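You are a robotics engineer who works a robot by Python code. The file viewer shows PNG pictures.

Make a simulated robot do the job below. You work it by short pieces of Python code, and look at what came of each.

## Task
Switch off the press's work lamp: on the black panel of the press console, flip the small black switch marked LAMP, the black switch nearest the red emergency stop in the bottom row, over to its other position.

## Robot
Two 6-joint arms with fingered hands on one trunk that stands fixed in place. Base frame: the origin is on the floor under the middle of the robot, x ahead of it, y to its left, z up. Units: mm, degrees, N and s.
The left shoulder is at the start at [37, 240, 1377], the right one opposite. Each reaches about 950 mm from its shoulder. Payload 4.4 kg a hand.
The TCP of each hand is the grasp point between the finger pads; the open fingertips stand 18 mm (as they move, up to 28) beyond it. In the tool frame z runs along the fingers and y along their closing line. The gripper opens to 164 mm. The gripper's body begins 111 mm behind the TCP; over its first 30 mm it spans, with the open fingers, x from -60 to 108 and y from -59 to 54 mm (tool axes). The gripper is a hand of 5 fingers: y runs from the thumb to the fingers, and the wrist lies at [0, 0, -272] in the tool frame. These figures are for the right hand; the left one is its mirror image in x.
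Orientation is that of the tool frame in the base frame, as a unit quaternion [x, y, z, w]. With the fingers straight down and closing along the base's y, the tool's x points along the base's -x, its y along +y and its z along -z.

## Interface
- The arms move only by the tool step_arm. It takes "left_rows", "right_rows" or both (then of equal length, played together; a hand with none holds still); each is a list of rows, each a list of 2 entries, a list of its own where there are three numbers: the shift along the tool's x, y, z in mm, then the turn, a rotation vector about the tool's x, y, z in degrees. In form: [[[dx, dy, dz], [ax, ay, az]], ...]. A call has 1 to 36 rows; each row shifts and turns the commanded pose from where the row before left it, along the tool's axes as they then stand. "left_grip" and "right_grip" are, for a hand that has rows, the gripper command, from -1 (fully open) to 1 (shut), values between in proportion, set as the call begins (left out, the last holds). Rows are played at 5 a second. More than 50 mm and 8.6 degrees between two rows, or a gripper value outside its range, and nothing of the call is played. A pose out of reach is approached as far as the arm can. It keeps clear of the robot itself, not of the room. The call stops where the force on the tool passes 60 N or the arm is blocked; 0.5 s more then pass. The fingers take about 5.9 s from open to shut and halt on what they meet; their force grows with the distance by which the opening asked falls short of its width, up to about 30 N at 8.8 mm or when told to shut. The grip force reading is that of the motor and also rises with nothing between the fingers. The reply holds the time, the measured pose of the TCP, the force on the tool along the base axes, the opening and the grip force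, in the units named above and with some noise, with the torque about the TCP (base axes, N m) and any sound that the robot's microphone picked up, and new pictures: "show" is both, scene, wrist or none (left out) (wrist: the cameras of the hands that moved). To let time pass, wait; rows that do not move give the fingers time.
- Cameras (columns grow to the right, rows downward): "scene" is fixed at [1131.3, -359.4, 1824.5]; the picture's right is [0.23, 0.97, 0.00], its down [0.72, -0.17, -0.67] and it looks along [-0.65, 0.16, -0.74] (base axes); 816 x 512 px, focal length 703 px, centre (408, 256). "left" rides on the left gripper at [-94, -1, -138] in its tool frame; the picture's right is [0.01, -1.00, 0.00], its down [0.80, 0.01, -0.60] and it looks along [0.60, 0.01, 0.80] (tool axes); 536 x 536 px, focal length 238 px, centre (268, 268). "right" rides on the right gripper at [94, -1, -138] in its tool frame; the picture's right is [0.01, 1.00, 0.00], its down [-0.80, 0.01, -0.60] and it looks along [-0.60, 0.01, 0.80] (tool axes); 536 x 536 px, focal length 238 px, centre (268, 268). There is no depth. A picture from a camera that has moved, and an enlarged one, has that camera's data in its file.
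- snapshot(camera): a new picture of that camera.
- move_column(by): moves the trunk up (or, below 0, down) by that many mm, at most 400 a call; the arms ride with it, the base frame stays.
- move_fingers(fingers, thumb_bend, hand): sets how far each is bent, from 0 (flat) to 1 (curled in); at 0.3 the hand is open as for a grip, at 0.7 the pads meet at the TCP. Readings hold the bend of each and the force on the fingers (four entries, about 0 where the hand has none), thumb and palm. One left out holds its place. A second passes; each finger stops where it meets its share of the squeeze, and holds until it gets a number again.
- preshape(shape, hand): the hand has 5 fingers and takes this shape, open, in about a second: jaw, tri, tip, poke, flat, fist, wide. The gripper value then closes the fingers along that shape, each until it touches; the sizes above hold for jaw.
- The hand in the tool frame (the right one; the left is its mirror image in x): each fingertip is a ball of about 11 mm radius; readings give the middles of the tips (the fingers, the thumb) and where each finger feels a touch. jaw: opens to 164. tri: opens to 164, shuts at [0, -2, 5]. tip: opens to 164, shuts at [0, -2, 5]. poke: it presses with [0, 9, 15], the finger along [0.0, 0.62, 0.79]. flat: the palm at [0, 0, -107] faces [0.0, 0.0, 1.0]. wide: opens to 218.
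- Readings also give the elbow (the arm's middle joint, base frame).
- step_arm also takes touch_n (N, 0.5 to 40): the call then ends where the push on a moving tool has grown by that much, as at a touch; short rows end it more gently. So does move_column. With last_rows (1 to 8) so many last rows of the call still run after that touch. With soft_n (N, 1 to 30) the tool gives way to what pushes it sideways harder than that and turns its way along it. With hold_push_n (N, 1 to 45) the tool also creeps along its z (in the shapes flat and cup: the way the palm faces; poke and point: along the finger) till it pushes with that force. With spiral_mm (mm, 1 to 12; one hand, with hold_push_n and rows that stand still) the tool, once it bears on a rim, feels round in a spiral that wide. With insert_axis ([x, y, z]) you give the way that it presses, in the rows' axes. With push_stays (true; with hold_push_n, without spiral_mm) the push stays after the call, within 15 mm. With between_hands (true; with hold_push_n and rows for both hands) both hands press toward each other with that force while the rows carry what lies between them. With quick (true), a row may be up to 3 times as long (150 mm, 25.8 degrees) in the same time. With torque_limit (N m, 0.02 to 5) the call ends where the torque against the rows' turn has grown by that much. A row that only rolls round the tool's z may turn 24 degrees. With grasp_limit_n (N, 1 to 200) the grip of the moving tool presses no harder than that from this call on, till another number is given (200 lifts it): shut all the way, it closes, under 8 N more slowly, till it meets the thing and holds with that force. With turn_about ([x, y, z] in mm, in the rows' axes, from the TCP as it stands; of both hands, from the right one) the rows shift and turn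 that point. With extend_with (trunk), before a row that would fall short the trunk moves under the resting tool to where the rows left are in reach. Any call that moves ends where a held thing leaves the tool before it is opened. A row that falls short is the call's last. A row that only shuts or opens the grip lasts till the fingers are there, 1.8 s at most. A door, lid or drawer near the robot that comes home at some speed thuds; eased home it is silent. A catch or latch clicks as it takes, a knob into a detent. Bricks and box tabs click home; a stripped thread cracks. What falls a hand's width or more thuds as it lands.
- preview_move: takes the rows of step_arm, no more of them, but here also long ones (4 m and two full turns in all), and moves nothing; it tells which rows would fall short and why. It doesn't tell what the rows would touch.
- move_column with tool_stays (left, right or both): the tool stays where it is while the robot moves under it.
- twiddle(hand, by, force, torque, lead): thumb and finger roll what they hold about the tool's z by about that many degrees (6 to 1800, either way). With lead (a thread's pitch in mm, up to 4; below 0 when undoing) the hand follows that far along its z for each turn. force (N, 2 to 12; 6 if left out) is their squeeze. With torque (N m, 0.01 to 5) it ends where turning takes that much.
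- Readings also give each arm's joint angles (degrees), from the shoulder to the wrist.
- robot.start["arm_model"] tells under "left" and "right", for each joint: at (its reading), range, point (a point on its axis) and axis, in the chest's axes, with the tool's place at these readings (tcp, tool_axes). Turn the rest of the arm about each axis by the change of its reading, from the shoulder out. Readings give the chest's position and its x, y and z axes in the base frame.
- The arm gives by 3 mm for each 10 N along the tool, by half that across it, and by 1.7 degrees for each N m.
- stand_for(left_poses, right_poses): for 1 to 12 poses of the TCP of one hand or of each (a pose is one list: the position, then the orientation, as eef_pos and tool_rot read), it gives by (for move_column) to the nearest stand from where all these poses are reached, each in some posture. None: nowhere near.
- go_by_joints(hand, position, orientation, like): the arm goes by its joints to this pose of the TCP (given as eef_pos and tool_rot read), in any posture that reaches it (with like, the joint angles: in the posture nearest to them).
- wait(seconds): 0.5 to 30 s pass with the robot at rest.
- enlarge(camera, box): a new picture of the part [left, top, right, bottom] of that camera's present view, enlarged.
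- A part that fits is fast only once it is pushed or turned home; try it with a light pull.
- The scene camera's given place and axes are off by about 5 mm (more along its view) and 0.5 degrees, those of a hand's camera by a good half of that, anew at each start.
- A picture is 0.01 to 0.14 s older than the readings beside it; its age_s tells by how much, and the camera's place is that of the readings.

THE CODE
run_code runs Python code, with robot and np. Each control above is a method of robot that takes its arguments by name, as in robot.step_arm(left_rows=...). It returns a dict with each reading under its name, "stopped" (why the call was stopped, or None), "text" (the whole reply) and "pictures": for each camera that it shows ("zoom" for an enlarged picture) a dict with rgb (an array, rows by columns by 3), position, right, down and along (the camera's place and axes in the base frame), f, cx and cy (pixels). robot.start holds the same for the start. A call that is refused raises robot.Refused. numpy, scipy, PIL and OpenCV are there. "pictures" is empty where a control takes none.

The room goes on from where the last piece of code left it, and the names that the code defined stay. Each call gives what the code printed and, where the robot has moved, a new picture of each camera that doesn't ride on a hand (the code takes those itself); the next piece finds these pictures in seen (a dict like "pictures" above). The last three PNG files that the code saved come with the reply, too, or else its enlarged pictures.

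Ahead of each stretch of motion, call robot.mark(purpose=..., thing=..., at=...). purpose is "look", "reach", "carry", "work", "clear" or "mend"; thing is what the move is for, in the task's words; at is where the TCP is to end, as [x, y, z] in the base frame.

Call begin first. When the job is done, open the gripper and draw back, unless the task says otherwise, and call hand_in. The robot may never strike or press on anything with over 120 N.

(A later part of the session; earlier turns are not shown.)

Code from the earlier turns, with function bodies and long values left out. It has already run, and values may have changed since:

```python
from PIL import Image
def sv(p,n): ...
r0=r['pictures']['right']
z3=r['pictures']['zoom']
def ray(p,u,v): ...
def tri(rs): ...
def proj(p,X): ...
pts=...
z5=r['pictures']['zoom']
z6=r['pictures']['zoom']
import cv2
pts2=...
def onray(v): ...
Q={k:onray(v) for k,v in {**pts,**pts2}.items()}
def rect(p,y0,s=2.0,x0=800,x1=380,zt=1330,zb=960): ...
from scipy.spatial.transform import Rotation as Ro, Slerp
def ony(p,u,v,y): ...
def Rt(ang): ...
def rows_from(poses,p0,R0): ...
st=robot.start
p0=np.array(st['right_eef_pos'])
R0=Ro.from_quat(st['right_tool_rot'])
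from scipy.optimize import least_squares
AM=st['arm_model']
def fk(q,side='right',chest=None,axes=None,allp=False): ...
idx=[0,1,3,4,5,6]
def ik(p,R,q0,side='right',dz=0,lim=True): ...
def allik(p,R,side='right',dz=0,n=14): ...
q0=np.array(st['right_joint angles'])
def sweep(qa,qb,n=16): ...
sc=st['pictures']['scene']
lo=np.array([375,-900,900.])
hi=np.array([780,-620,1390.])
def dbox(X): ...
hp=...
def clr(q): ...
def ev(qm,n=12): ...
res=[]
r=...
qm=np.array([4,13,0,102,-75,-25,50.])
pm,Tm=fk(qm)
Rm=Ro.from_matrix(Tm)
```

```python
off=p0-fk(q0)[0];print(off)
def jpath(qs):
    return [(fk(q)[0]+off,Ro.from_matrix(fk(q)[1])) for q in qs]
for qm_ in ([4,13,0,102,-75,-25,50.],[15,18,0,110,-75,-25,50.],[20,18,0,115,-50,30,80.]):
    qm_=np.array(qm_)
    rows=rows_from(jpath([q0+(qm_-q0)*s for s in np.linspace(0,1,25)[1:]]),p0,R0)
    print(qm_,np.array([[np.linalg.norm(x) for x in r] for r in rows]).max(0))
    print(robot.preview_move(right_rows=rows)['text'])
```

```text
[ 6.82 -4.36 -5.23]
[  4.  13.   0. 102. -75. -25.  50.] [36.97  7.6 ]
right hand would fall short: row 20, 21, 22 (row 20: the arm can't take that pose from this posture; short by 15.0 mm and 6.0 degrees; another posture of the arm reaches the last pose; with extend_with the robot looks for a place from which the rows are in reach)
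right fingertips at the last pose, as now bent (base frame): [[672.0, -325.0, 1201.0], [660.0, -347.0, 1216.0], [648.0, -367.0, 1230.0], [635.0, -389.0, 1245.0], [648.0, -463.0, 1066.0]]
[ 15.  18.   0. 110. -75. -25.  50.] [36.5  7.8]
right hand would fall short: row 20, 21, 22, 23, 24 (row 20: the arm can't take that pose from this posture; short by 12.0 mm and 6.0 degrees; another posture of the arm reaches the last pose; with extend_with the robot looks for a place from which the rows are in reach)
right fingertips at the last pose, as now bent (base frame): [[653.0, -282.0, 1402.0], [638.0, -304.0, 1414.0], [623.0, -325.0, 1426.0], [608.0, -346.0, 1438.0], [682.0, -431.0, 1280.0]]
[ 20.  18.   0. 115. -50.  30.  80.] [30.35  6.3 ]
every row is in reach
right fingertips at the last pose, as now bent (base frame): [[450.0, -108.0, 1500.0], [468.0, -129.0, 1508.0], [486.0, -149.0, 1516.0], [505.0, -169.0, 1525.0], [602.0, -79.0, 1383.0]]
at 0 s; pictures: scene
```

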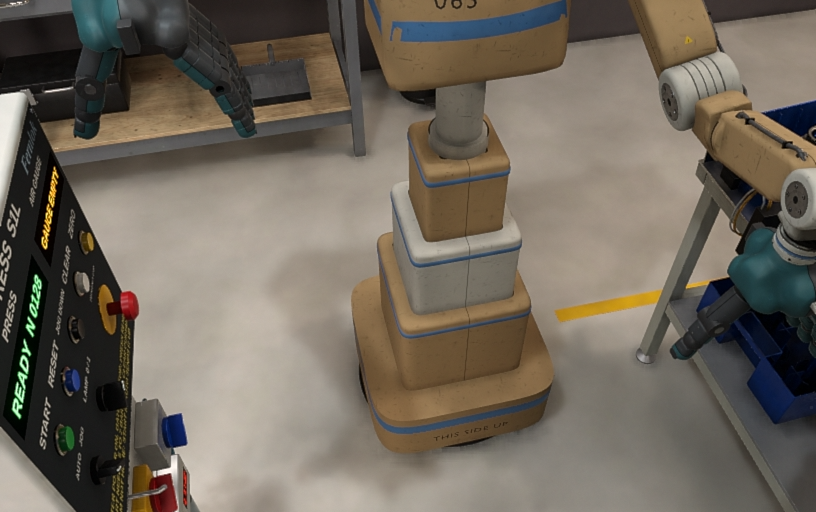

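```python
m=AM['right'];PT=np.array(m['point']);AX=np.array(m['axis']);AT=np.array(m['at'])
CH=np.array(st['chest position']);CA=np.array(st['chest axes']).T
def fkb(Qs):
    n=len(Qs);R=np.tile(CA,(n,1,1));t=np.tile(CH,(n,1)).astype(float);ps={}
    for i in idx:
        ps[i]=t+R@PT[i]
        k=AX[i]/np.linalg.norm(AX[i]);K=np.array([[0,-k[2],k[1]],[k[2],0,-k[0]],[-k[1],k[0],0]]);a=np.radians(Qs[:,i]-AT[i])[:,None,None]
        Ri=np.eye(3)+np.sin(a)*K+(1-np.cos(a))*(K@K);R=R@Ri;t=ps[i]-R@PT[i]
    return t+R@np.array(m['tcp']),R@np.array(m['tool_axes']).T,ps
pre=np.array([601,-545,1069.])
qe,e=ik(pre-off,Rt(-45),[39,11,0,49,103,93,48]);print(qe,e)
N=35
def unpack(x):
    Qs=np.zeros((N+1,7));Qs[0]=q0;Qs[-1]=qe;Qs[1:-1][:,idx]=x.reshape(N-1,6);return Qs
def clrs(p,T,ps):
    H=p[:,None]+np.einsum('nij,kj->nki',T,hp)
    return dbox(H).min(1)-12,dbox(ps[5])-60,H
def cost(x):
    Qs=unpack(x);p,T,ps=fkb(Qs);ch,cw,H=clrs(p,T,ps)
    need=np.minimum(45,6+np.arange(N+1)*7)
    return np.r_[np.diff(p,axis=0).ravel(),2*np.diff(p,2,axis=0).ravel(),130*np.diff(T,axis=0).ravel(),200*np.diff(T,2,axis=0).ravel(),1.5*np.diff(Qs,axis=0).ravel(),4*np.diff(Qs,2,axis=0).ravel(),
      2*np.maximum(0,need-ch),2*np.maximum(0,35-cw),6*np.maximum(0,22-Qs[:,5]),6*np.maximum(0,8-Qs[:,1]),6*np.maximum(0,Qs[:,3]-132),6*np.maximum(0,Qs[:,5]-108)]
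S=np.linspace(0,1,N+1);qmid=np.array([0,25,0,102,-30,25,70.])
Qi=np.array([np.interp(S,[0,.6,1],[q0[j],qmid[j],qe[j]]) for j in range(7)]).T
s=least_squares(cost,Qi[1:-1][:,idx].ravel(),max_nfev=80)
Qs=unpack(s.x);p,T,ps=fkb(Qs);ch,cw,H=clrs(p,T,ps)
lat=(ps[5]-ps[0])@(CA@AX[0])
for i in range(N+1): print(i,Qs[i].round(0),(p[i]+off).round(0),T[i][:,2],ps[5][i].round(0),round(ch[i]),round(cw[i]))
rows=rows_from(jpath(Qs[1:]),p0,R0)
print(np.array([[np.linalg.norm(x) for x in r] for r in rows]).max(0))
print(robot.preview_move(right_rows=rows)['text'])
```

```text
[ 36.92  11.03   0.    52.93 102.3   93.53  46.28] 4.341034067715918e-13
0 [ 16. 112.   0. 105. -65.  98. 109.] [ 370. -494. 1294.] [ 0. -0. -1.] [ 361. -490. 1571.] 24 164
1 [ 12. 113.   0. 105. -61.  92. 110.] [ 384. -479. 1282.] [ 0.04  0.08 -1.  ] [ 366. -497. 1558.] 38 148
2 [  9. 113.   0. 104. -58.  86. 111.] [ 398. -464. 1270.] [ 0.08  0.16 -0.98] [ 370. -503. 1543.] 54 132
3 [  6. 114.   0. 104. -54.  79. 112.] [ 413. -449. 1258.] [ 0.12  0.23 -0.96] [ 373. -509. 1525.] 70 115
4 [  3. 114.   0. 104. -51.  73. 112.] [ 427. -435. 1246.] [ 0.17  0.31 -0.94] [ 375. -514. 1506.] 71 97
5 [ -0. 113.   0. 105. -48.  67. 112.] [ 440. -420. 1235.] [ 0.21  0.37 -0.9 ] [ 376. -518. 1485.] 72 80
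6 [ -4. 113.   0. 106. -44.  60. 112.] [ 453. -407. 1223.] [ 0.27  0.44 -0.86] [ 374. -521. 1462.] 74 63
7 [ -6. 112.   0. 107. -41.  54. 111.] [ 466. -394. 1213.] [ 0.32  0.49 -0.81] [ 371. -523. 1438.] 77 48
8 [ -9. 110.   0. 108. -38.  48. 110.] [ 477. -383. 1203.] [ 0.38  0.54 -0.75] [ 366. -526. 1412.] 80 37
9 [-12. 107.   0. 109. -35.  42. 108.] [ 486. -373. 1193.] [ 0.44  0.58 -0.68] [ 359. -528. 1384.] 83 34
10 [-14. 103.   0. 110. -32.  36. 106.] [ 494. -366. 1185.] [ 0.51  0.62 -0.6 ] [ 350. -530. 1354.] 85 33
11 [-15.  98.   0. 110. -29.  32. 102.] [ 501. -363. 1178.] [ 0.57  0.64 -0.51] [ 339. -534. 1322.] 85 33
12 [-16.  92.   0. 110. -25.  30.  99.] [ 507. -364. 1173.] [ 0.63  0.66 -0.41] [ 329. -539. 1290.] 85 33
13 [-16.  85.   0. 109. -22.  29.  94.] [ 512. -367. 1168.] [ 0.68  0.67 -0.31] [ 320. -544. 1257.] 84 34
14 [-16.  78.   0. 108. -18.  29.  90.] [ 516. -372. 1163.] [ 0.72  0.66 -0.2 ] [ 313. -548. 1223.] 84 36
15 [-16.  71.   0. 105. -14.  30.  85.] [ 521. -379. 1159.] [ 0.76  0.64 -0.09] [ 307. -549. 1189.] 82 38
16 [-15.  64.   0. 103. -10.  32.  81.] [ 526. -387. 1155.] [0.79 0.61 0.02] [ 303. -547. 1154.] 74 42
17 [-14.  58.   0. 100.  -6.  34.  77.] [ 530. -395. 1151.] [0.82 0.56 0.13] [ 301. -542. 1120.] 68 47
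18 [-13.  52.   0.  97.  -2.  36.  73.] [ 535. -403. 1147.] [0.83 0.5  0.24] [ 301. -533. 1087.] 66 54
19 [-12.  46.   0.  94.   3.  39.  69.] [ 539. -411. 1143.] [0.84 0.42 0.34] [ 303. -520. 1055.] 66 63
20 [-10.  40.   0.  91.   7.  42.  65.] [ 544. -419. 1138.] [0.84 0.33 0.43] [ 308. -503. 1026.] 70 74
21 [-8. 35.  0. 88. 12. 44. 62.] [ 548. -427. 1134.] [0.83 0.22 0.51] [ 316. -484. 1000.] 78 89
22 [-6. 30.  0. 85. 17. 48. 59.] [ 552. -435. 1129.] [0.81 0.11 0.58] [ 326. -461.  977.] 81 106
23 [-4. 26.  0. 81. 22. 51. 56.] [ 556. -443. 1125.] [ 0.78 -0.01  0.63] [ 338. -437.  959.] 70 127
24 [-1. 22.  0. 78. 27. 54. 54.] [ 560. -451. 1120.] [ 0.74 -0.13  0.66] [ 353. -411.  945.] 61 150
25 [ 1. 18.  0. 76. 33. 57. 52.] [ 565. -458. 1116.] [ 0.69 -0.25  0.68] [ 371. -385.  936.] 54 175
26 [ 4. 15.  0. 73. 38. 61. 50.] [ 569. -466. 1111.] [ 0.63 -0.37  0.68] [ 390. -360.  931.] 49 200
27 [ 8. 13.  0. 70. 44. 65. 48.] [ 573. -474. 1106.] [ 0.57 -0.49  0.66] [ 411. -335.  932.] 46 225
28 [11. 10.  0. 67. 51. 68. 47.] [ 577. -482. 1101.] [ 0.5  -0.6   0.62] [ 434. -314.  937.] 45 246
29 [14.  9.  0. 65. 57. 72. 46.] [ 580. -490. 1097.] [ 0.43 -0.7   0.57] [ 457. -295.  947.] 44 265
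30 [18.  8.  0. 63. 64. 76. 45.] [ 584. -499. 1092.] [ 0.36 -0.79  0.5 ] [ 481. -280.  961.] 45 280
31 [22.  8.  0. 61. 71. 79. 45.] [ 588. -509. 1087.] [ 0.28 -0.86  0.42] [ 504. -270.  978.] 46 290
32 [26.  8.  0. 59. 78. 83. 45.] [ 591. -518. 1083.] [ 0.21 -0.92  0.33] [ 528. -263.  998.] 48 297
33 [29.  8.  0. 57. 86. 87. 45.] [ 595. -527. 1078.] [ 0.14 -0.96  0.23] [ 551. -261. 1022.] 51 299
34 [33. 10.  0. 55. 94. 90. 45.] [ 598. -536. 1073.] [ 0.07 -0.99  0.12] [ 573. -262. 1047.] 55 298
35 [ 37.  11.   0.  53. 102.  94.  46.] [ 601. -545. 1069.] [ 0. -1. -0.] [ 594. -269. 1074.] 60 291
[24.16  8.34]
every row is in reach
right fingertips at the last pose, as now bent (base frame): [[499.0, -551.0, 1035.0], [520.0, -551.0, 1015.0], [540.0, -551.0, 995.0], [560.0, -551.0, 974.0], [663.0, -548.0, 1139.0]]
at 0 s; pictures: scene
```

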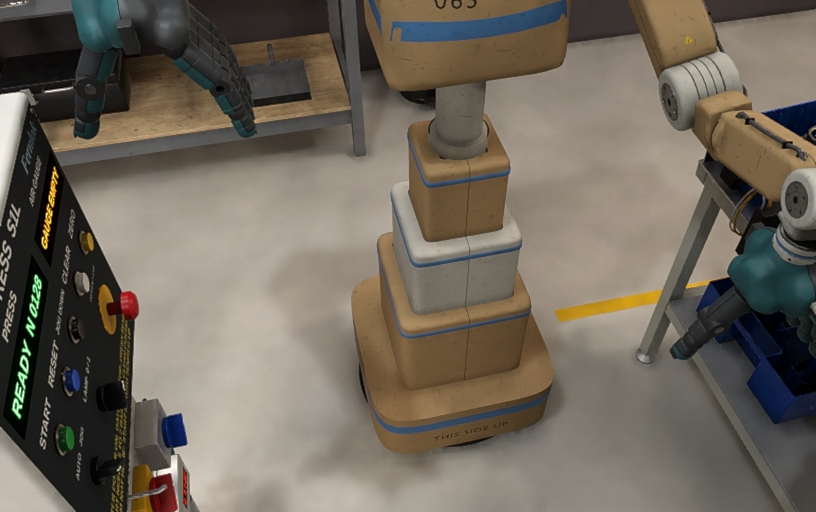

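```python
robot.mark(purpose='reach',thing='the small black switch marked LAMP',at=pre.tolist())
K=21
r=robot.step_arm(right_rows=rows[:K],right_grip=0.62);cur=r
print(r['stopped'],r['right_joint angles'],Qs[K].round(0),r['right_eef_pos'],(p[K]+off).round(0),r['right_ft_force'])
pv=robot.preview_move(right_rows=rows[K:])['text'];print(pv)
if r['stopped'] is None and np.abs(np.array(r['right_joint angles'])-Qs[K]).max()<15 and pv.startswith('every row'):
    r=robot.step_arm(right_rows=rows[K:]);cur=r
print(r['text'])
r1=robot.snapshot(camera='right')['pictures']['right'];sv(r1,'r1.png')
```

```text
None [-8.5, 35.0, 0.0, 87.4, 12.3, 45.6, 61.8] [-8. 35.  0. 88. 12. 44. 62.] [541.9, -426.1, 1132.1] [ 548. -427. 1134.] [0.2, 0.1, 0.7]
every row is in reach
right fingertips at the last pose, as now bent (base frame): [[546.0, -550.0, 1082.0], [566.0, -550.0, 1061.0], [586.0, -550.0, 1042.0], [607.0, -550.0, 1021.0], [617.0, -547.0, 1092.0]]
time_s: 8.0
left_eef_pos: [653.6, 241.4, 978.7]
left_tool_rot: [0.0, 1.0, 0.001, -0.001]
left_ft_force: [0.6, 0.8, 0.0]
left_ft_torque: [0.0, -0.03, 0.01]
left_gripper_width: 164.0
left_grasp_force: 0.0
left_shape: jaw
left_bend: [0.3, 0.3]
left_finger forces: [0.1, 0.0, 0.1, 0.0, 0.0, 0.0]
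left_fingertips: [[-43.0, 93.6, 7.1], [-14.5, 93.2, 5.7], [14.0, 92.2, 5.7], [43.0, 92.3, 5.6], [-0.3, -96.8, 2.4]]
left_joint angles: [50.4, 13.7, 0.0, 60.5, 15.7, -108.9, 98.1]
left_elbow: [325.7, 277.5, 1177.2]
right_eef_pos: [597.6, -545.1, 1068.9]
right_tool_rot: [-0.271, 0.655, -0.652, -0.27]
right_ft_force: [-0.5, 0.1, 0.3]
right_ft_torque: [0.05, 0.02, -0.06]
right_gripper_width: 31.8
right_grasp_force: 0.1
right_shape: jaw
right_bend: [0.63, 0.62]
right_finger forces: [0.0, 0.0, 0.0, 0.0, 0.1, 0.1]
right_fingertips: [[42.8, 27.4, 5.3], [13.7, 27.1, 6.3], [-14.6, 26.7, 5.9], [-43.3, 27.4, 5.9], [0.1, -30.5, 3.5]]
right_joint angles: [35.9, 11.3, 0.0, 54.9, 102.6, 93.5, 45.8]
right_elbow: [264.6, -286.9, 1104.7]
right joints allow a turn about the tool's z of: [120.0, -220.0]
trunk travel left (down, up): [-621.0, 120.0]
chest position: [12.6, -0.3, 1368.6]
chest axes: [[0.9999, 0.0, -0.011], [0.0, 1.0, 0.0006], [0.011, -0.0006, 0.9999]]
at 8 s; pictures: scene, r1.png
```

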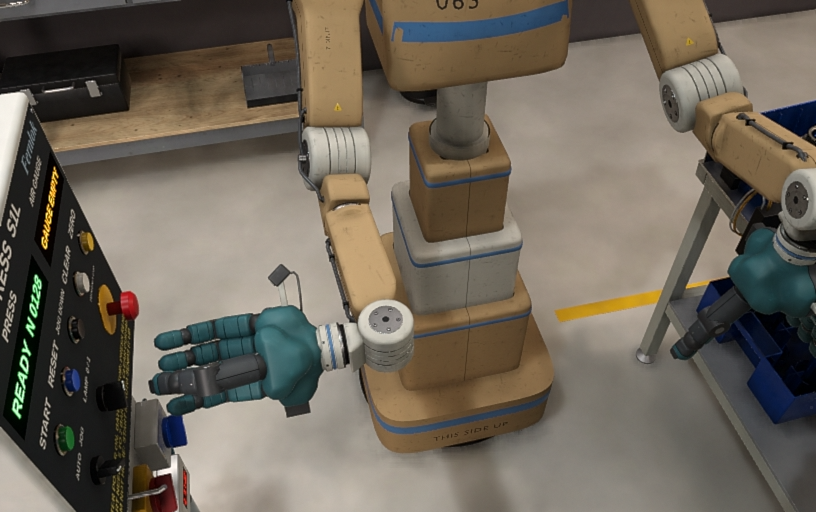

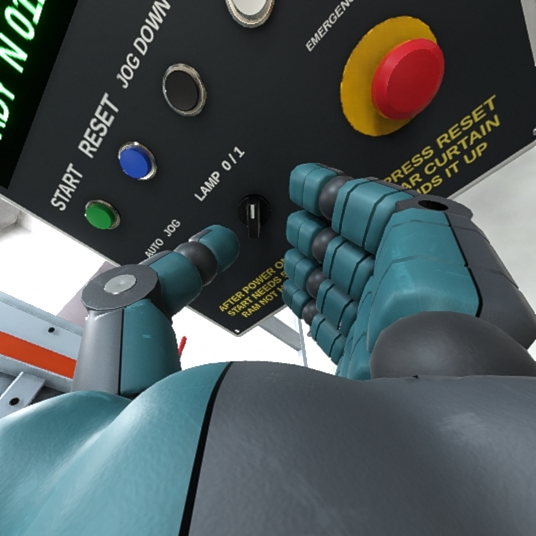

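```python
a1=robot.enlarge(camera='right',box=[208,165,308,265])['pictures']['zoom']
Image.fromarray((255*(a1['rgb']/255.)**0.6).astype(np.uint8)).resize((1072,1072),Image.BICUBIC).save('a1.png')
a2=robot.enlarge(camera='right',box=[70,0,340,270])['pictures']['zoom'];Image.fromarray(a2['rgb']).resize((1072,1072),Image.BICUBIC).save('a2.png')
s1=robot.enlarge(camera='scene',box=[70,320,230,420])['pictures']['zoom'];sv(s1,'s1.png')
for a in (a1,a2,s1): print({k:v for k,v in a.items() if k!='rgb'})
Rc=Ro.from_quat(cur['right_tool_rot']);pc=np.array(cur['right_eef_pos'])
tips=pc+Rc.apply(cur['right_fingertips']);print(tips,proj(s1,tips),2*proj(a2,tips),2*proj(a1,tips),sep='\n')
```

```text
{'position': array([ 532.7, -407.6, 1135.7]), 'right': array([-0.72,  0.01, -0.7 ]), 'down': array([ 0.56,  0.6 , -0.57]), 'along': array([ 0.42, -0.8 , -0.43]), 'f': 1278.2, 'cx': 321.6, 'cy': 552.1, 'age_s': 0.04}
{'position': array([ 532.7, -407.6, 1135.7]), 'right': array([-0.72,  0.01, -0.7 ]), 'down': array([ 0.56,  0.6 , -0.57]), 'along': array([ 0.42, -0.8 , -0.43]), 'f': 473.4, 'cx': 393.1, 'cy': 532.0, 'age_s': 0.04}
{'position': array([1131.3, -359.4, 1824.5]), 'right': array([0.23, 0.97, 0.  ]), 'down': array([ 0.72, -0.17, -0.67]), 'along': array([-0.65,  0.16, -0.74]), 'f': 3587.1, 'cx': 1723.8, 'cy': -325.4, 'age_s': 0.059}
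[[ 547.95 -550.43 1079.74]
 [ 568.75 -551.35 1059.38]
 [ 589.06 -550.87 1039.67]
 [ 608.87 -550.78 1018.89]
 [ 619.08 -548.7  1090.53]]
[[444.94 130.91]
 [462.49 244.63]
 [485.01 353.89]
 [506.89 463.6 ]
 [440.38 344.41]]
[[ 965.07  765.44]
 [ 941.21  930.69]
 [ 922.92 1063.69]
 [ 912.64 1174.24]
 [ 611.35 1002.95]]
[[1126.15  298.07]
 [1061.74  744.25]
 [1012.34 1103.36]
 [ 984.59 1401.85]
 [ 171.09  939.36]]
at 8 s; pictures: a1.png, a2.png, s1.png
```

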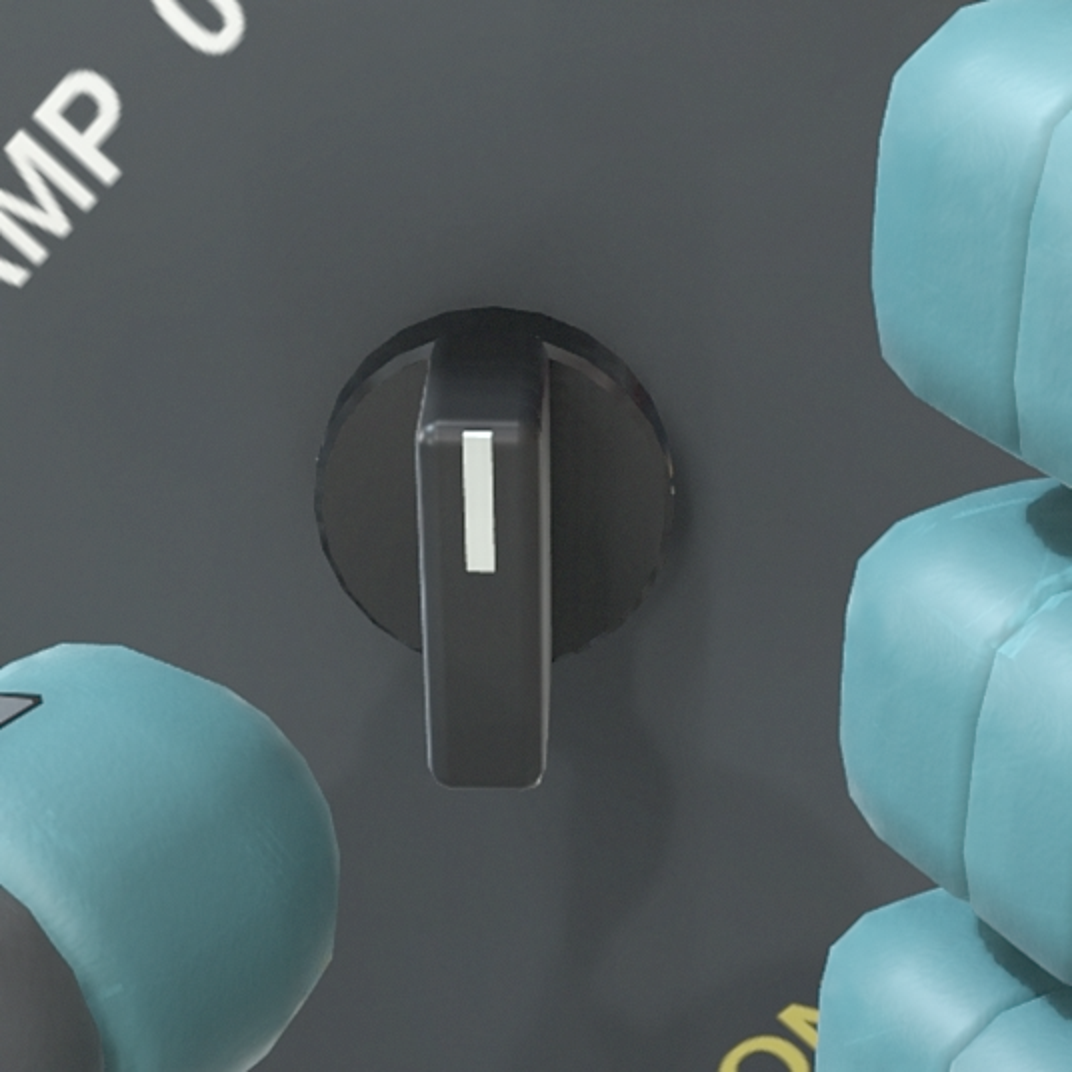

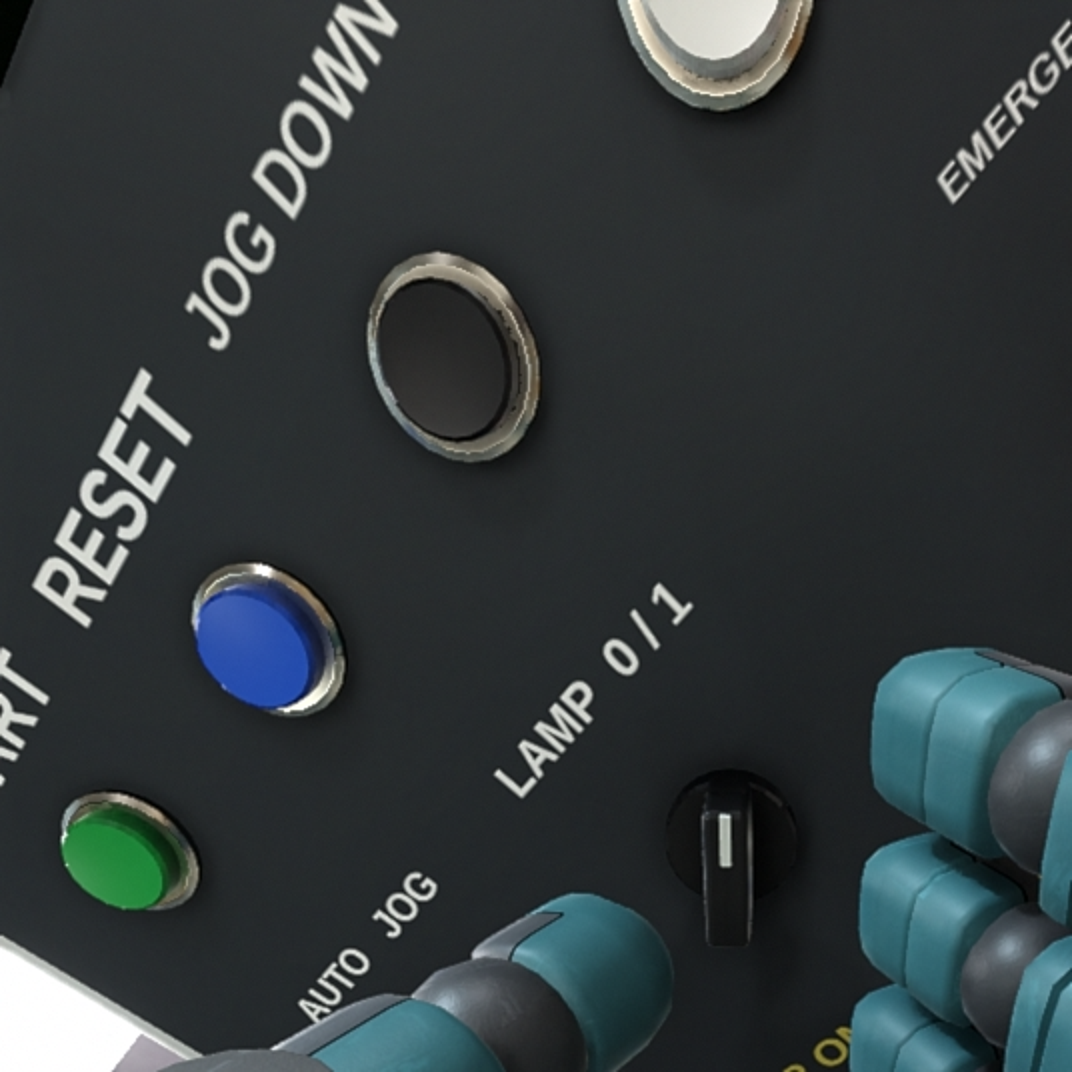

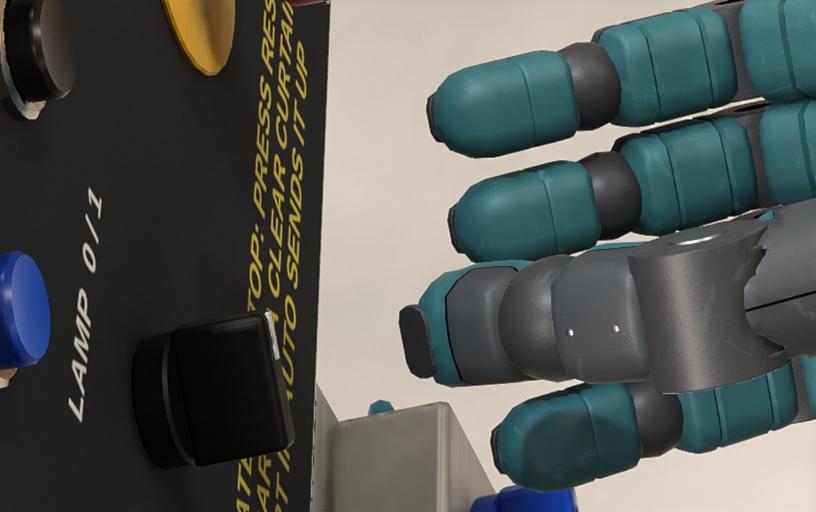

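```python
obs={k:list(v) for k,v in {**pts,**pts2}.items()}
def h(u,v): return (u/2,v/2)
obs['lampmark'].append((a1,*h(479,502)))
obs['blue'].append((a2,*h(252,655)));obs['black'].append((a2,*h(440,362)));obs['green'].append((a2,*h(114,865)))
obs['L'].append((a2,*h(520,798)));obs['1'].append((a2,*h(692,603)));obs['E'].append((a2,*h(951,204)));obs['G'].append((a2,*h(438,886)))
tipobs=[(0,s1,476,112),(1,s1,496,222),(3,s1,537,447),(4,s1,462,325),(4,a1,*h(165,880)),(1,a1,*h(1030,690))]
keys=list(obs)
def adj(pic,x):
    q=dict(pic);pos=np.array(pic['position'])
    if pos[0]>1000: dt,dr=x[:3],x[3:6]
    else:
        Rtool=R0 if pos[2]>1400 else pic.get('Rtool',Rc);dt,dr=Rtool.apply(x[6:9]),Rtool.apply(x[9:12])
    D=Ro.from_rotvec(dr,degrees=True);q['position']=pos+dt
    for k in ('right','down','along'): q[k]=D.apply(pic[k])
    return q
def res_(x):
    o=[x[:3]/5,x[3:6]/.5,x[6:9]/2.5,x[9:12]/.3]
    for i,k in enumerate(keys):
        X=x[12+3*i:15+3*i]
        for pic,u,v in obs[k]:
            oo,d=ray(adj(pic,x),u,v);o.append(np.cross(X-oo,d)/.5)
    for j,pic,u,v in tipobs:
        oo,d=ray(adj(pic,x),u,v);o.append(np.cross(tips[j]-oo,d)/(1. if pic is s1 else 2.))
    return np.concatenate(o)
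sol=least_squares(res_,np.r_[np.zeros(12),np.concatenate([Q[k] for k in keys])],loss='soft_l1');xs=sol.x
print(xs[:12],np.abs(sol.fun).max())
B={k:xs[12+3*i:15+3*i] for i,k in enumerate(keys)}
for k in B: print(k,B[k])
A1=adj(a1,xs);yf=B['lampmark'][1]-.4
e1=ony(A1,*h(482,428),yf);e2=ony(A1,*h(488,787),yf);print('front',e1,e2,(e1+e2)/2,np.linalg.norm(e1-e2),np.degrees(np.arctan2((e1-e2)[0],(e1-e2)[2])))
print('thick',np.linalg.norm(ony(A1,*h(420,600),yf)-ony(A1,*h(546,600),yf)))
yp=(B['L'][1]+B['1'][1])/2;print('panel',yp)
d1=ony(A1,*h(316,500),yp+7);d2=ony(A1,*h(673,500),yp+7);print('disc',(d1+d2)/2,np.linalg.norm(d1-d2))
```

```text
[-4.09  0.51 -0.66 -0.14 -0.27  0.72 -4.01  1.14  0.7  -0.25 -0.26 -0.4 ] 7.727080525228928
lampmark [ 601.77 -598.7  1077.97]
automark [ 712.38 -598.61 1077.17]
blue [ 649.23 -619.   1170.29]
white [ 509.16 -619.67 1169.88]
black [ 579.1  -618.85 1171.09]
L [ 640.46 -628.73 1112.63]
red [ 468.95 -592.48 1068.89]
green [ 718.93 -619.19 1169.93]
E [ 499.41 -629.23 1124.82]
P [ 439.23 -629.2  1126.27]
A [ 737.66 -628.37 1115.  ]
G [ 673.33 -628.8  1113.45]
1 [ 577.43 -627.7  1113.1 ]
disc [ 468.38 -628.11 1069.34]
C [ 538.85 -629.79 1206.66]
yel [ 438.55 -619.58 1170.31]
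front [ 597.09 -599.1  1082.62] [ 619.92 -599.1  1059.95] [ 608.5  -599.1  1071.28] 32.178103161357136 -45.19556525674737
thick 10.264966275821141
panel -628.2157142341636
disc [ 608.33 -621.22 1071.48] 31.63932089645121
at 8 s; pictures: none, as the robot has not moved
```

```python
for i,k in enumerate(keys):
    print(k,[round(np.linalg.norm(np.cross(B[k]-ray(adj(pic,xs),u,v)[0],ray(adj(pic,xs),u,v)[1])),1) for pic,u,v in obs[k]])
for j,pic,u,v in tipobs: print(j,proj(adj(pic,xs),tips[j]),u,v)
dpx=np.mean([np.array([u,v])-proj(s1,tips[j]) for j,pic,u,v in tipobs[:4]],0);print(dpx)
X,e=tri([ray(s1,283-dpx[0],378-dpx[1]),ray(a1,*h(485,612))]);print(X,e,Rc.inv().apply(X-pc))
o,d=ray(s1,283-dpx[0],378-dpx[1]);ol=Rc.inv().apply(o-pc);dl=Rc.inv().apply(d)
for ty in (-9,-10,-12): print(ol+dl*(ty-ol[1])/dl[1])
print('hand cam raw',Rc.inv().apply(ony(a1,*h(485,612),-599.1)-pc))
print('bundle',Rc.inv().apply((e1+e2)/2-pc))
a3=robot.enlarge(camera='right',box=[170,150,350,330])['pictures']['zoom']
im=cv2.resize(a3['rgb'],(1072,1072),interpolation=cv2.INTER_CUBIC)
for pic,col in ((a3,(255,0,0)),(adj(a3,xs),(255,255,0))):
    for t in tips:
        uv=2*proj(pic,t);rad=2*11*pic['f']/((t-pic['position'])@pic['along'])
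        cv2.circle(im,tuple(int(x) for x in uv),int(rad),col,1)
Image.fromarray(im).save('a3.png')
```

```text
lampmark [np.float64(0.6), np.float64(0.2), np.float64(0.7)]
automark [np.float64(0.0), np.float64(0.0)]
blue [np.float64(0.1), np.float64(0.8), np.float64(0.6)]
white [np.float64(0.2), np.float64(0.2)]
black [np.float64(0.4), np.float64(0.9), np.float64(0.5)]
L [np.float64(0.3), np.float64(4.1), np.float64(0.9)]
red [np.float64(0.2), np.float64(0.2)]
green [np.float64(0.8), np.float64(1.0), np.float64(1.0)]
E [np.float64(0.1), np.float64(0.5), np.float64(0.4)]
P [np.float64(0.2), np.float64(0.2)]
A [np.float64(0.6), np.float64(0.5)]
G [np.float64(0.8), np.float64(0.4), np.float64(0.7)]
1 [np.float64(0.9), np.float64(0.1), np.float64(0.6)]
disc [np.float64(0.3), np.float64(0.3)]
C [np.float64(1.4), np.float64(1.5)]
yel [np.float64(0.1), np.float64(0.1)]
0 [477.11 111.81] 476 112
1 [493.85 225.54] 496 222
3 [536.66 444.55] 537 447
4 [470.99 325.78] 462 325
4 [ 62.85 439.73] 82.5 440.0
1 [516.74 341.25] 515.0 345.0
[ 29.07 -19.39]
[ 609.14 -598.13 1074.68] [np.float64(3.3079697769848586), np.float64(3.3079697769850434)] [ -3.92 -12.42  53.  ]
[-7.54 -9.   52.5 ]
[ -7.36 -10.    52.24]
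[ -6.99 -12.    51.7 ]
hand cam raw [ -0.71 -12.24  53.96]
bundle [-5.87 -9.58 53.99]
at 8 s; pictures: a3.png
```

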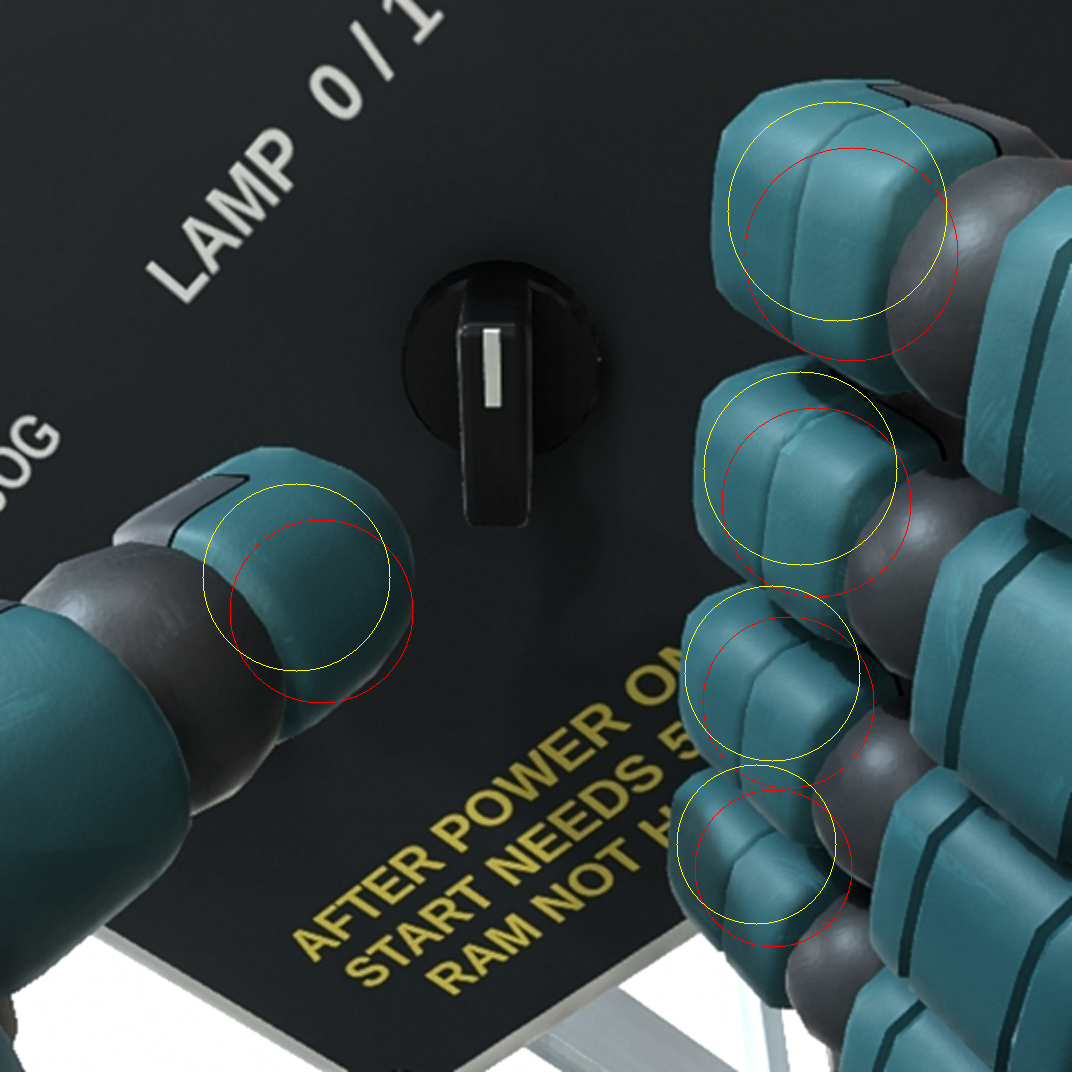

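```python
C=np.array([609.2,-601.,1071.6])
G=C+Rt(-45).apply([0,1.6,0]);print(G)
robot.mark(purpose='reach',thing='the small black switch marked LAMP',at=G.round(1).tolist())
ps_=(pc+pre)/2
path=[]
n=12
for i in range(1,n+1):
    t=i/n;l=min(1,t/.6);l=l*l*(3-2*l);dp=1-(1-t)**1.3
    path.append((np.array([ps_[0]+(G[0]-ps_[0])*l,ps_[1]+(G[1]-ps_[1])*dp,ps_[2]+(G[2]-ps_[2])*l]),Rt(-45)))
r=robot.step_arm(right_rows=rows_from(path,ps_,Rt(-45)),touch_n=4);cur=r
def show(r): print('\n'.join(l for l in r['text'].split('\n') if not l.startswith('left')))
show(r)
b1=robot.enlarge(camera='right',box=[180,150,360,330])['pictures']['zoom']
Image.fromarray((255*(b1['rgb']/255.)**0.7).astype(np.uint8)).resize((1072,1072),Image.BICUBIC).save('b1.png')
s2=robot.enlarge(camera='scene',box=[50,330,210,430])['pictures']['zoom'];sv(s2,'s2.png')
```

```text
[ 608.07 -601.   1070.47]
time_s: 11.7
right_eef_pos: [604.8, -599.8, 1073.0]
right_tool_rot: [-0.272, 0.655, -0.652, -0.269]
right_ft_force: [-0.3, 0.1, 0.0]
right_ft_torque: [0.03, 0.0, 0.02]
right_gripper_width: 31.8
right_grasp_force: 0.0
right_shape: jaw
right_bend: [0.63, 0.62]
right_finger forces: [0.1, 0.1, 0.1, 0.0, 0.0, 0.0]
right_fingertips: [[42.8, 27.4, 5.3], [13.7, 27.1, 6.3], [-14.6, 26.7, 5.9], [-43.3, 27.4, 5.9], [0.1, -30.5, 3.5]]
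right_joint angles: [36.9, 16.7, 0.0, 51.4, 107.1, 89.7, 47.3]
right_elbow: [267.5, -315.1, 1122.0]
right joints allow a turn about the tool's z of: [120.0, -220.0]
trunk travel left (down, up): [-621.0, 120.0]
chest position: [12.2, -0.7, 1368.6]
chest axes: [[0.9999, 0.0, -0.0107], [0.0, 1.0, 0.0009], [0.0107, -0.0009, 0.9999]]
at 12 s; pictures: scene, b1.png, s2.png
```

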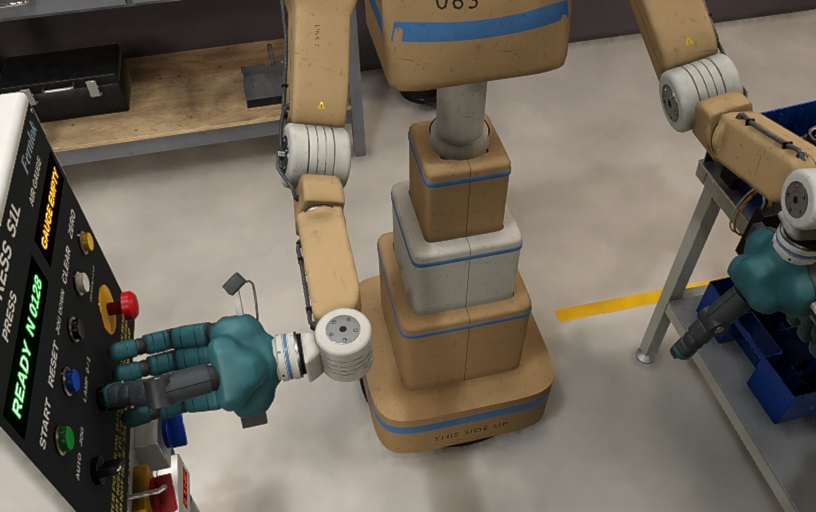

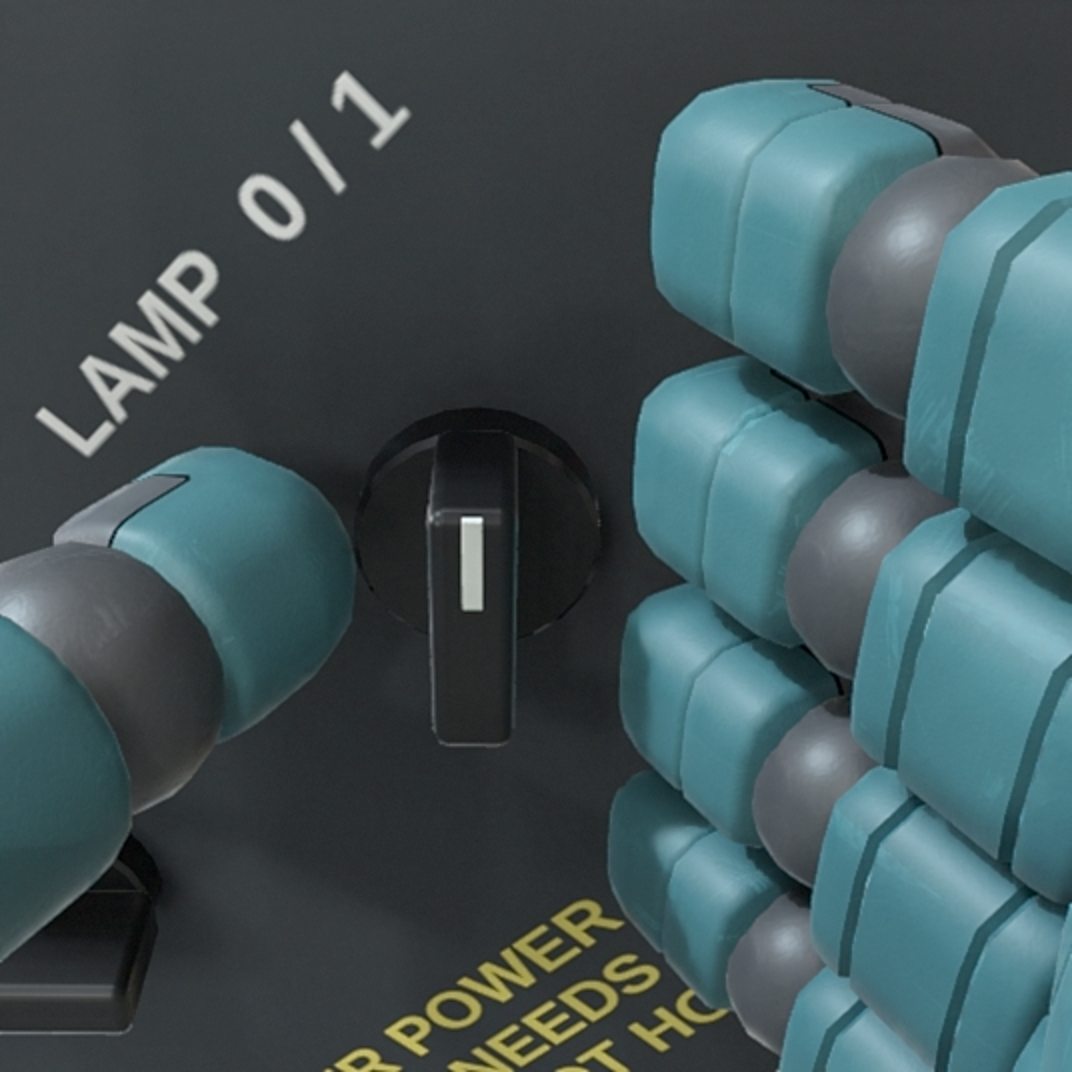

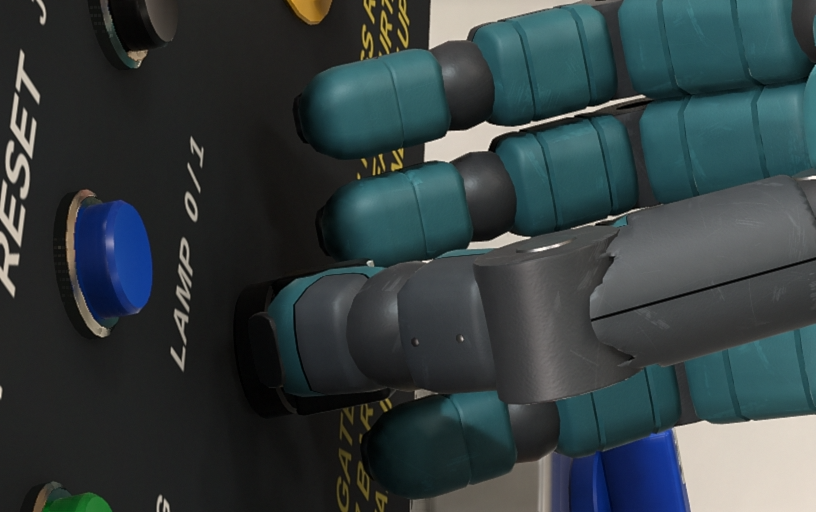

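```python
Rc2=Ro.from_quat(cur['right_tool_rot']);pc2=np.array(cur['right_eef_pos'])
B1=adj(b1,xs)
for nm,ua,ub in [('mark',(479,502),(472,564)),('top',(482,428),(471,513)),('bot',(488,787),(473,745))]:
    X,e=tri([ray(A1,*h(*ua)),ray(B1,*h(*ub))]);print(nm,X,np.array(e),Rc2.inv().apply(X-pc2))
for nm,ua,ub in [('L',(520,798),(88,459)),('1',(692,603),(410,113))]:
    X,e=tri([ray(adj(a2,xs),*h(*ua)),ray(B1,*h(*ub))]);print(nm,X,np.array(e))
for y in (-597,-599,-601):
    f1=ony(B1,*h(471,513),y);f2=ony(B1,*h(473,745),y);print(y,(f1+f2)/2,np.linalg.norm(f1-f2),Rc2.inv().apply((f1+f2)/2-pc2))
tips2=pc2+Rc2.apply(cur['right_fingertips']);print(proj(adj(s2,xs),tips2))
```

```text
mark [ 605.21 -608.46 1076.05] [0.27 0.27] [ 1.91 -2.46  8.64]
top [ 601.73 -612.12 1079.51] [0.47 0.47] [ 6.84 -2.47 12.28]
bot [ 623.28 -605.89 1057.62] [0.41 0.41] [-23.91  -2.19   6.21]
L [ 643.06 -635.74 1111.98] [0.43 0.43]
1 [ 581.67 -645.46 1111.33] [0.25 0.25]
-597 [ 607.05 -597.   1074.24] 32.14523068001933 [-0.73 -2.46 -2.8 ]
-599 [ 608.06 -599.   1073.29] 32.62640641725022 [-2.11 -2.51 -0.79]
-601 [ 609.08 -601.   1072.34] 33.107582154481115 [-3.49 -2.56  1.21]
[[347.05 115.26]
 [364.79 230.88]
 [387.58 341.96]
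 [409.99 453.39]
 [326.49 336.66]]
at 12 s; pictures: none, as the robot has not moved
```

```python
rr=robot.snapshot(camera='right');print(rr.keys());print(rr['text'])
def camR(p): return np.c_[p['right'],p['down'],p['along']]
Mr=R0.as_matrix().T@camR(r0);Mt=R0.inv().apply(r0['position']-p0);print(Mr,Mt)
for nm,pic in (('r1',r1),('a1',a1),('a3',a3),('b1',b1),('now',rr['pictures']['right'])):
    T=camR(pic)@Mr.T;print(nm,pic['position'],pic['position']-T@Mt,Ro.from_matrix(T).as_quat().round(4).tolist())
b2=robot.enlarge(camera='right',box=[180,150,360,330])['pictures']['zoom']
Image.fromarray((255*(b2['rgb']/255.)**0.7).astype(np.uint8)).resize((1072,1072),Image.BICUBIC).save('b2.png')
s3=robot.enlarge(camera='scene',box=[50,330,210,430])['pictures']['zoom'];Image.fromarray((255*(s3['rgb']/255.)**0.6).astype(np.uint8)).save('s3.png')
```

```text
dict_keys(['stopped', 'text', 'taken', 'pictures'])
taken
[[ 0.01 -0.8  -0.6 ]
 [ 1.    0.01  0.01]
 [-0.   -0.6   0.8 ]] [  93.78    0.9  -138.21]
r1 [ 532.7 -407.6 1135.7] [ 599.34 -545.53 1069.15] [-0.2709, 0.6556, -0.6509, -0.2705]
a1 [ 532.7 -407.6 1135.7] [ 599.34 -545.53 1069.15] [-0.2709, 0.6556, -0.6509, -0.2705]
a3 [ 532.7 -407.6 1135.7] [ 599.34 -545.53 1069.15] [-0.2709, 0.6556, -0.6509, -0.2705]
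b1 [ 537.2 -462.7 1141.3] [ 604.35 -600.34 1074.65] [-0.2725, 0.655, -0.6512, -0.2694]
now [ 537.2 -462.7 1141.3] [ 604.35 -600.34 1074.65] [-0.2725, 0.655, -0.6512, -0.2694]
at 12 s; pictures: b2.png, s3.png
```

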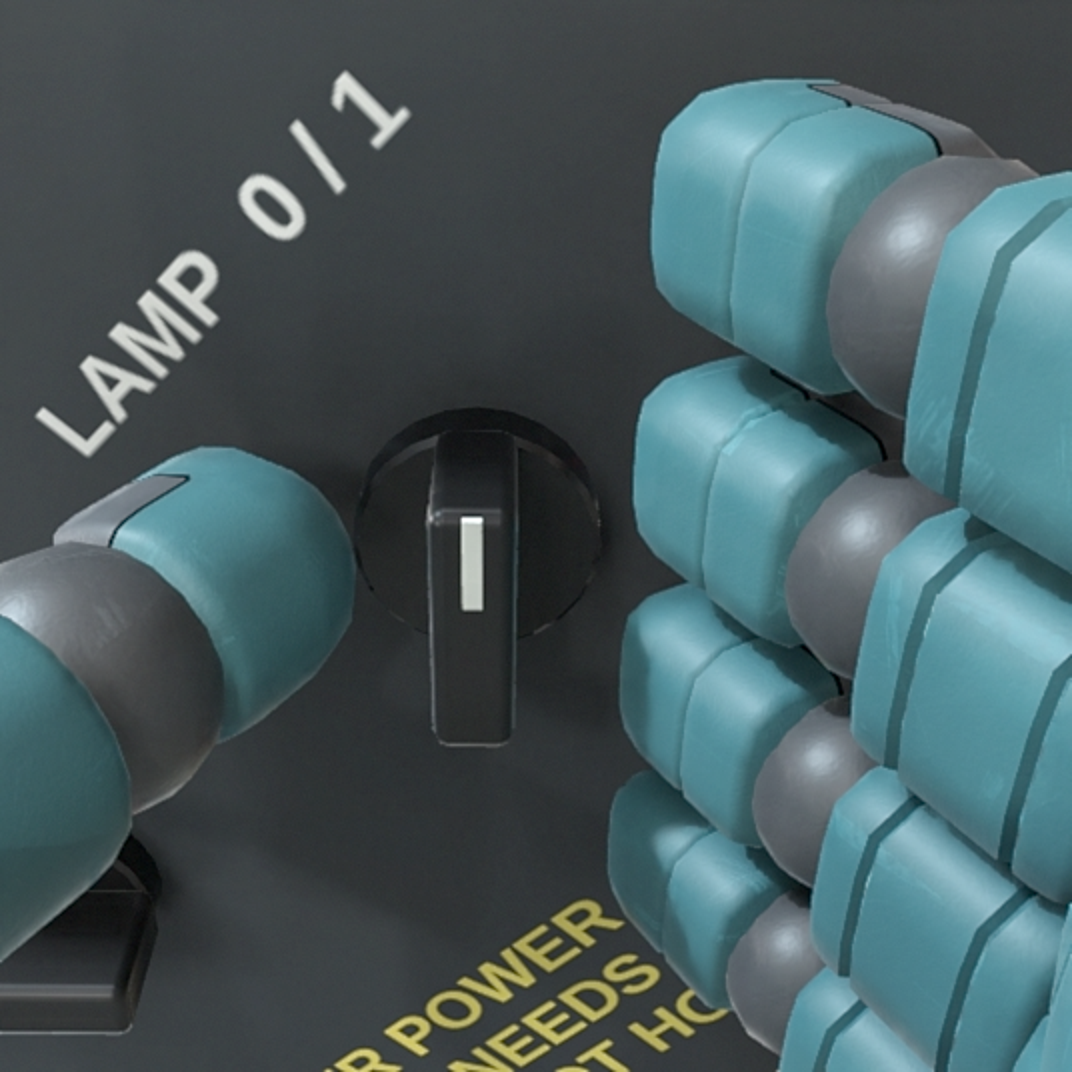

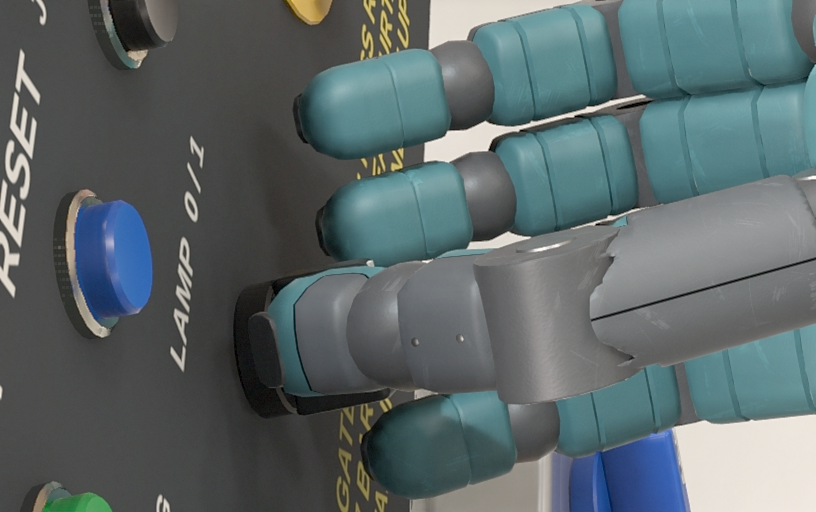

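```python
robot.mark(purpose='reach',thing='the small black switch marked LAMP',at=(pc2+Rc2.apply([-5.2,-1.3,.7])).round(1).tolist())
Z=[[0,0,0],[0,0,0]]
r=robot.step_arm(right_rows=[[[-3.4,-.9,.4],[0,0,0]],[[-1.8,-.4,.3],[0,0,0]],Z,Z,Z,Z],right_grip=1,grasp_limit_n=24);cur=r;show(r)
def look():
    b=robot.enlarge(camera='right',box=[160,130,380,350])['pictures']['zoom']
    Image.fromarray((255*(b['rgb']/255.)**0.7).astype(np.uint8)).resize((1072,1072),Image.BICUBIC).save('b.png')
    s=robot.enlarge(camera='scene',box=[50,330,210,430])['pictures']['zoom'];Image.fromarray((255*(s['rgb']/255.)**0.6).astype(np.uint8)).save('s.png')
    return b,s
b3,s4=look()
```

```text
time_s: 13.2
right_eef_pos: [607.9, -600.0, 1068.2]
right_tool_rot: [-0.271, 0.655, -0.652, -0.27]
right_ft_force: [-0.8, 1.1, -0.1]
right_mean force: [0.07, 0.05, 0.34]
right_ft_torque: [-0.02, 0.0, 0.0]
right_gripper_width: 6.9
right_grasp_force: 0.1
right_shape: jaw
right_bend: [0.69, 0.68]
right_finger forces: [0.0, 0.9, 0.8, 0.0, 0.9, 0.0]
right_fingertips: [[42.6, 12.8, 6.2], [13.1, 13.0, 5.7], [-13.3, 11.8, 6.3], [-42.9, 13.5, 6.1], [0.1, -21.1, 4.3]]
right_touch: [-, [13.4, 3.2, 6.4], [-14.1, 2.9, 6.1], -, [-0.2, -7.1, 4.3]]
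right_joint angles: [38.2, 16.7, 0.0, 48.3, 107.0, 89.2, 49.0]
right_elbow: [274.8, -314.0, 1125.6]
right joints allow a turn about the tool's z of: [120.0, -220.0]
trunk travel left (down, up): [-621.0, 120.0]
chest position: [12.3, -0.6, 1368.6]
chest axes: [[0.9999, 0.0, -0.0108], [0.0, 1.0, 0.0008], [0.0108, -0.0008, 0.9999]]
at 13 s; pictures: scene, b.png, s.png
```

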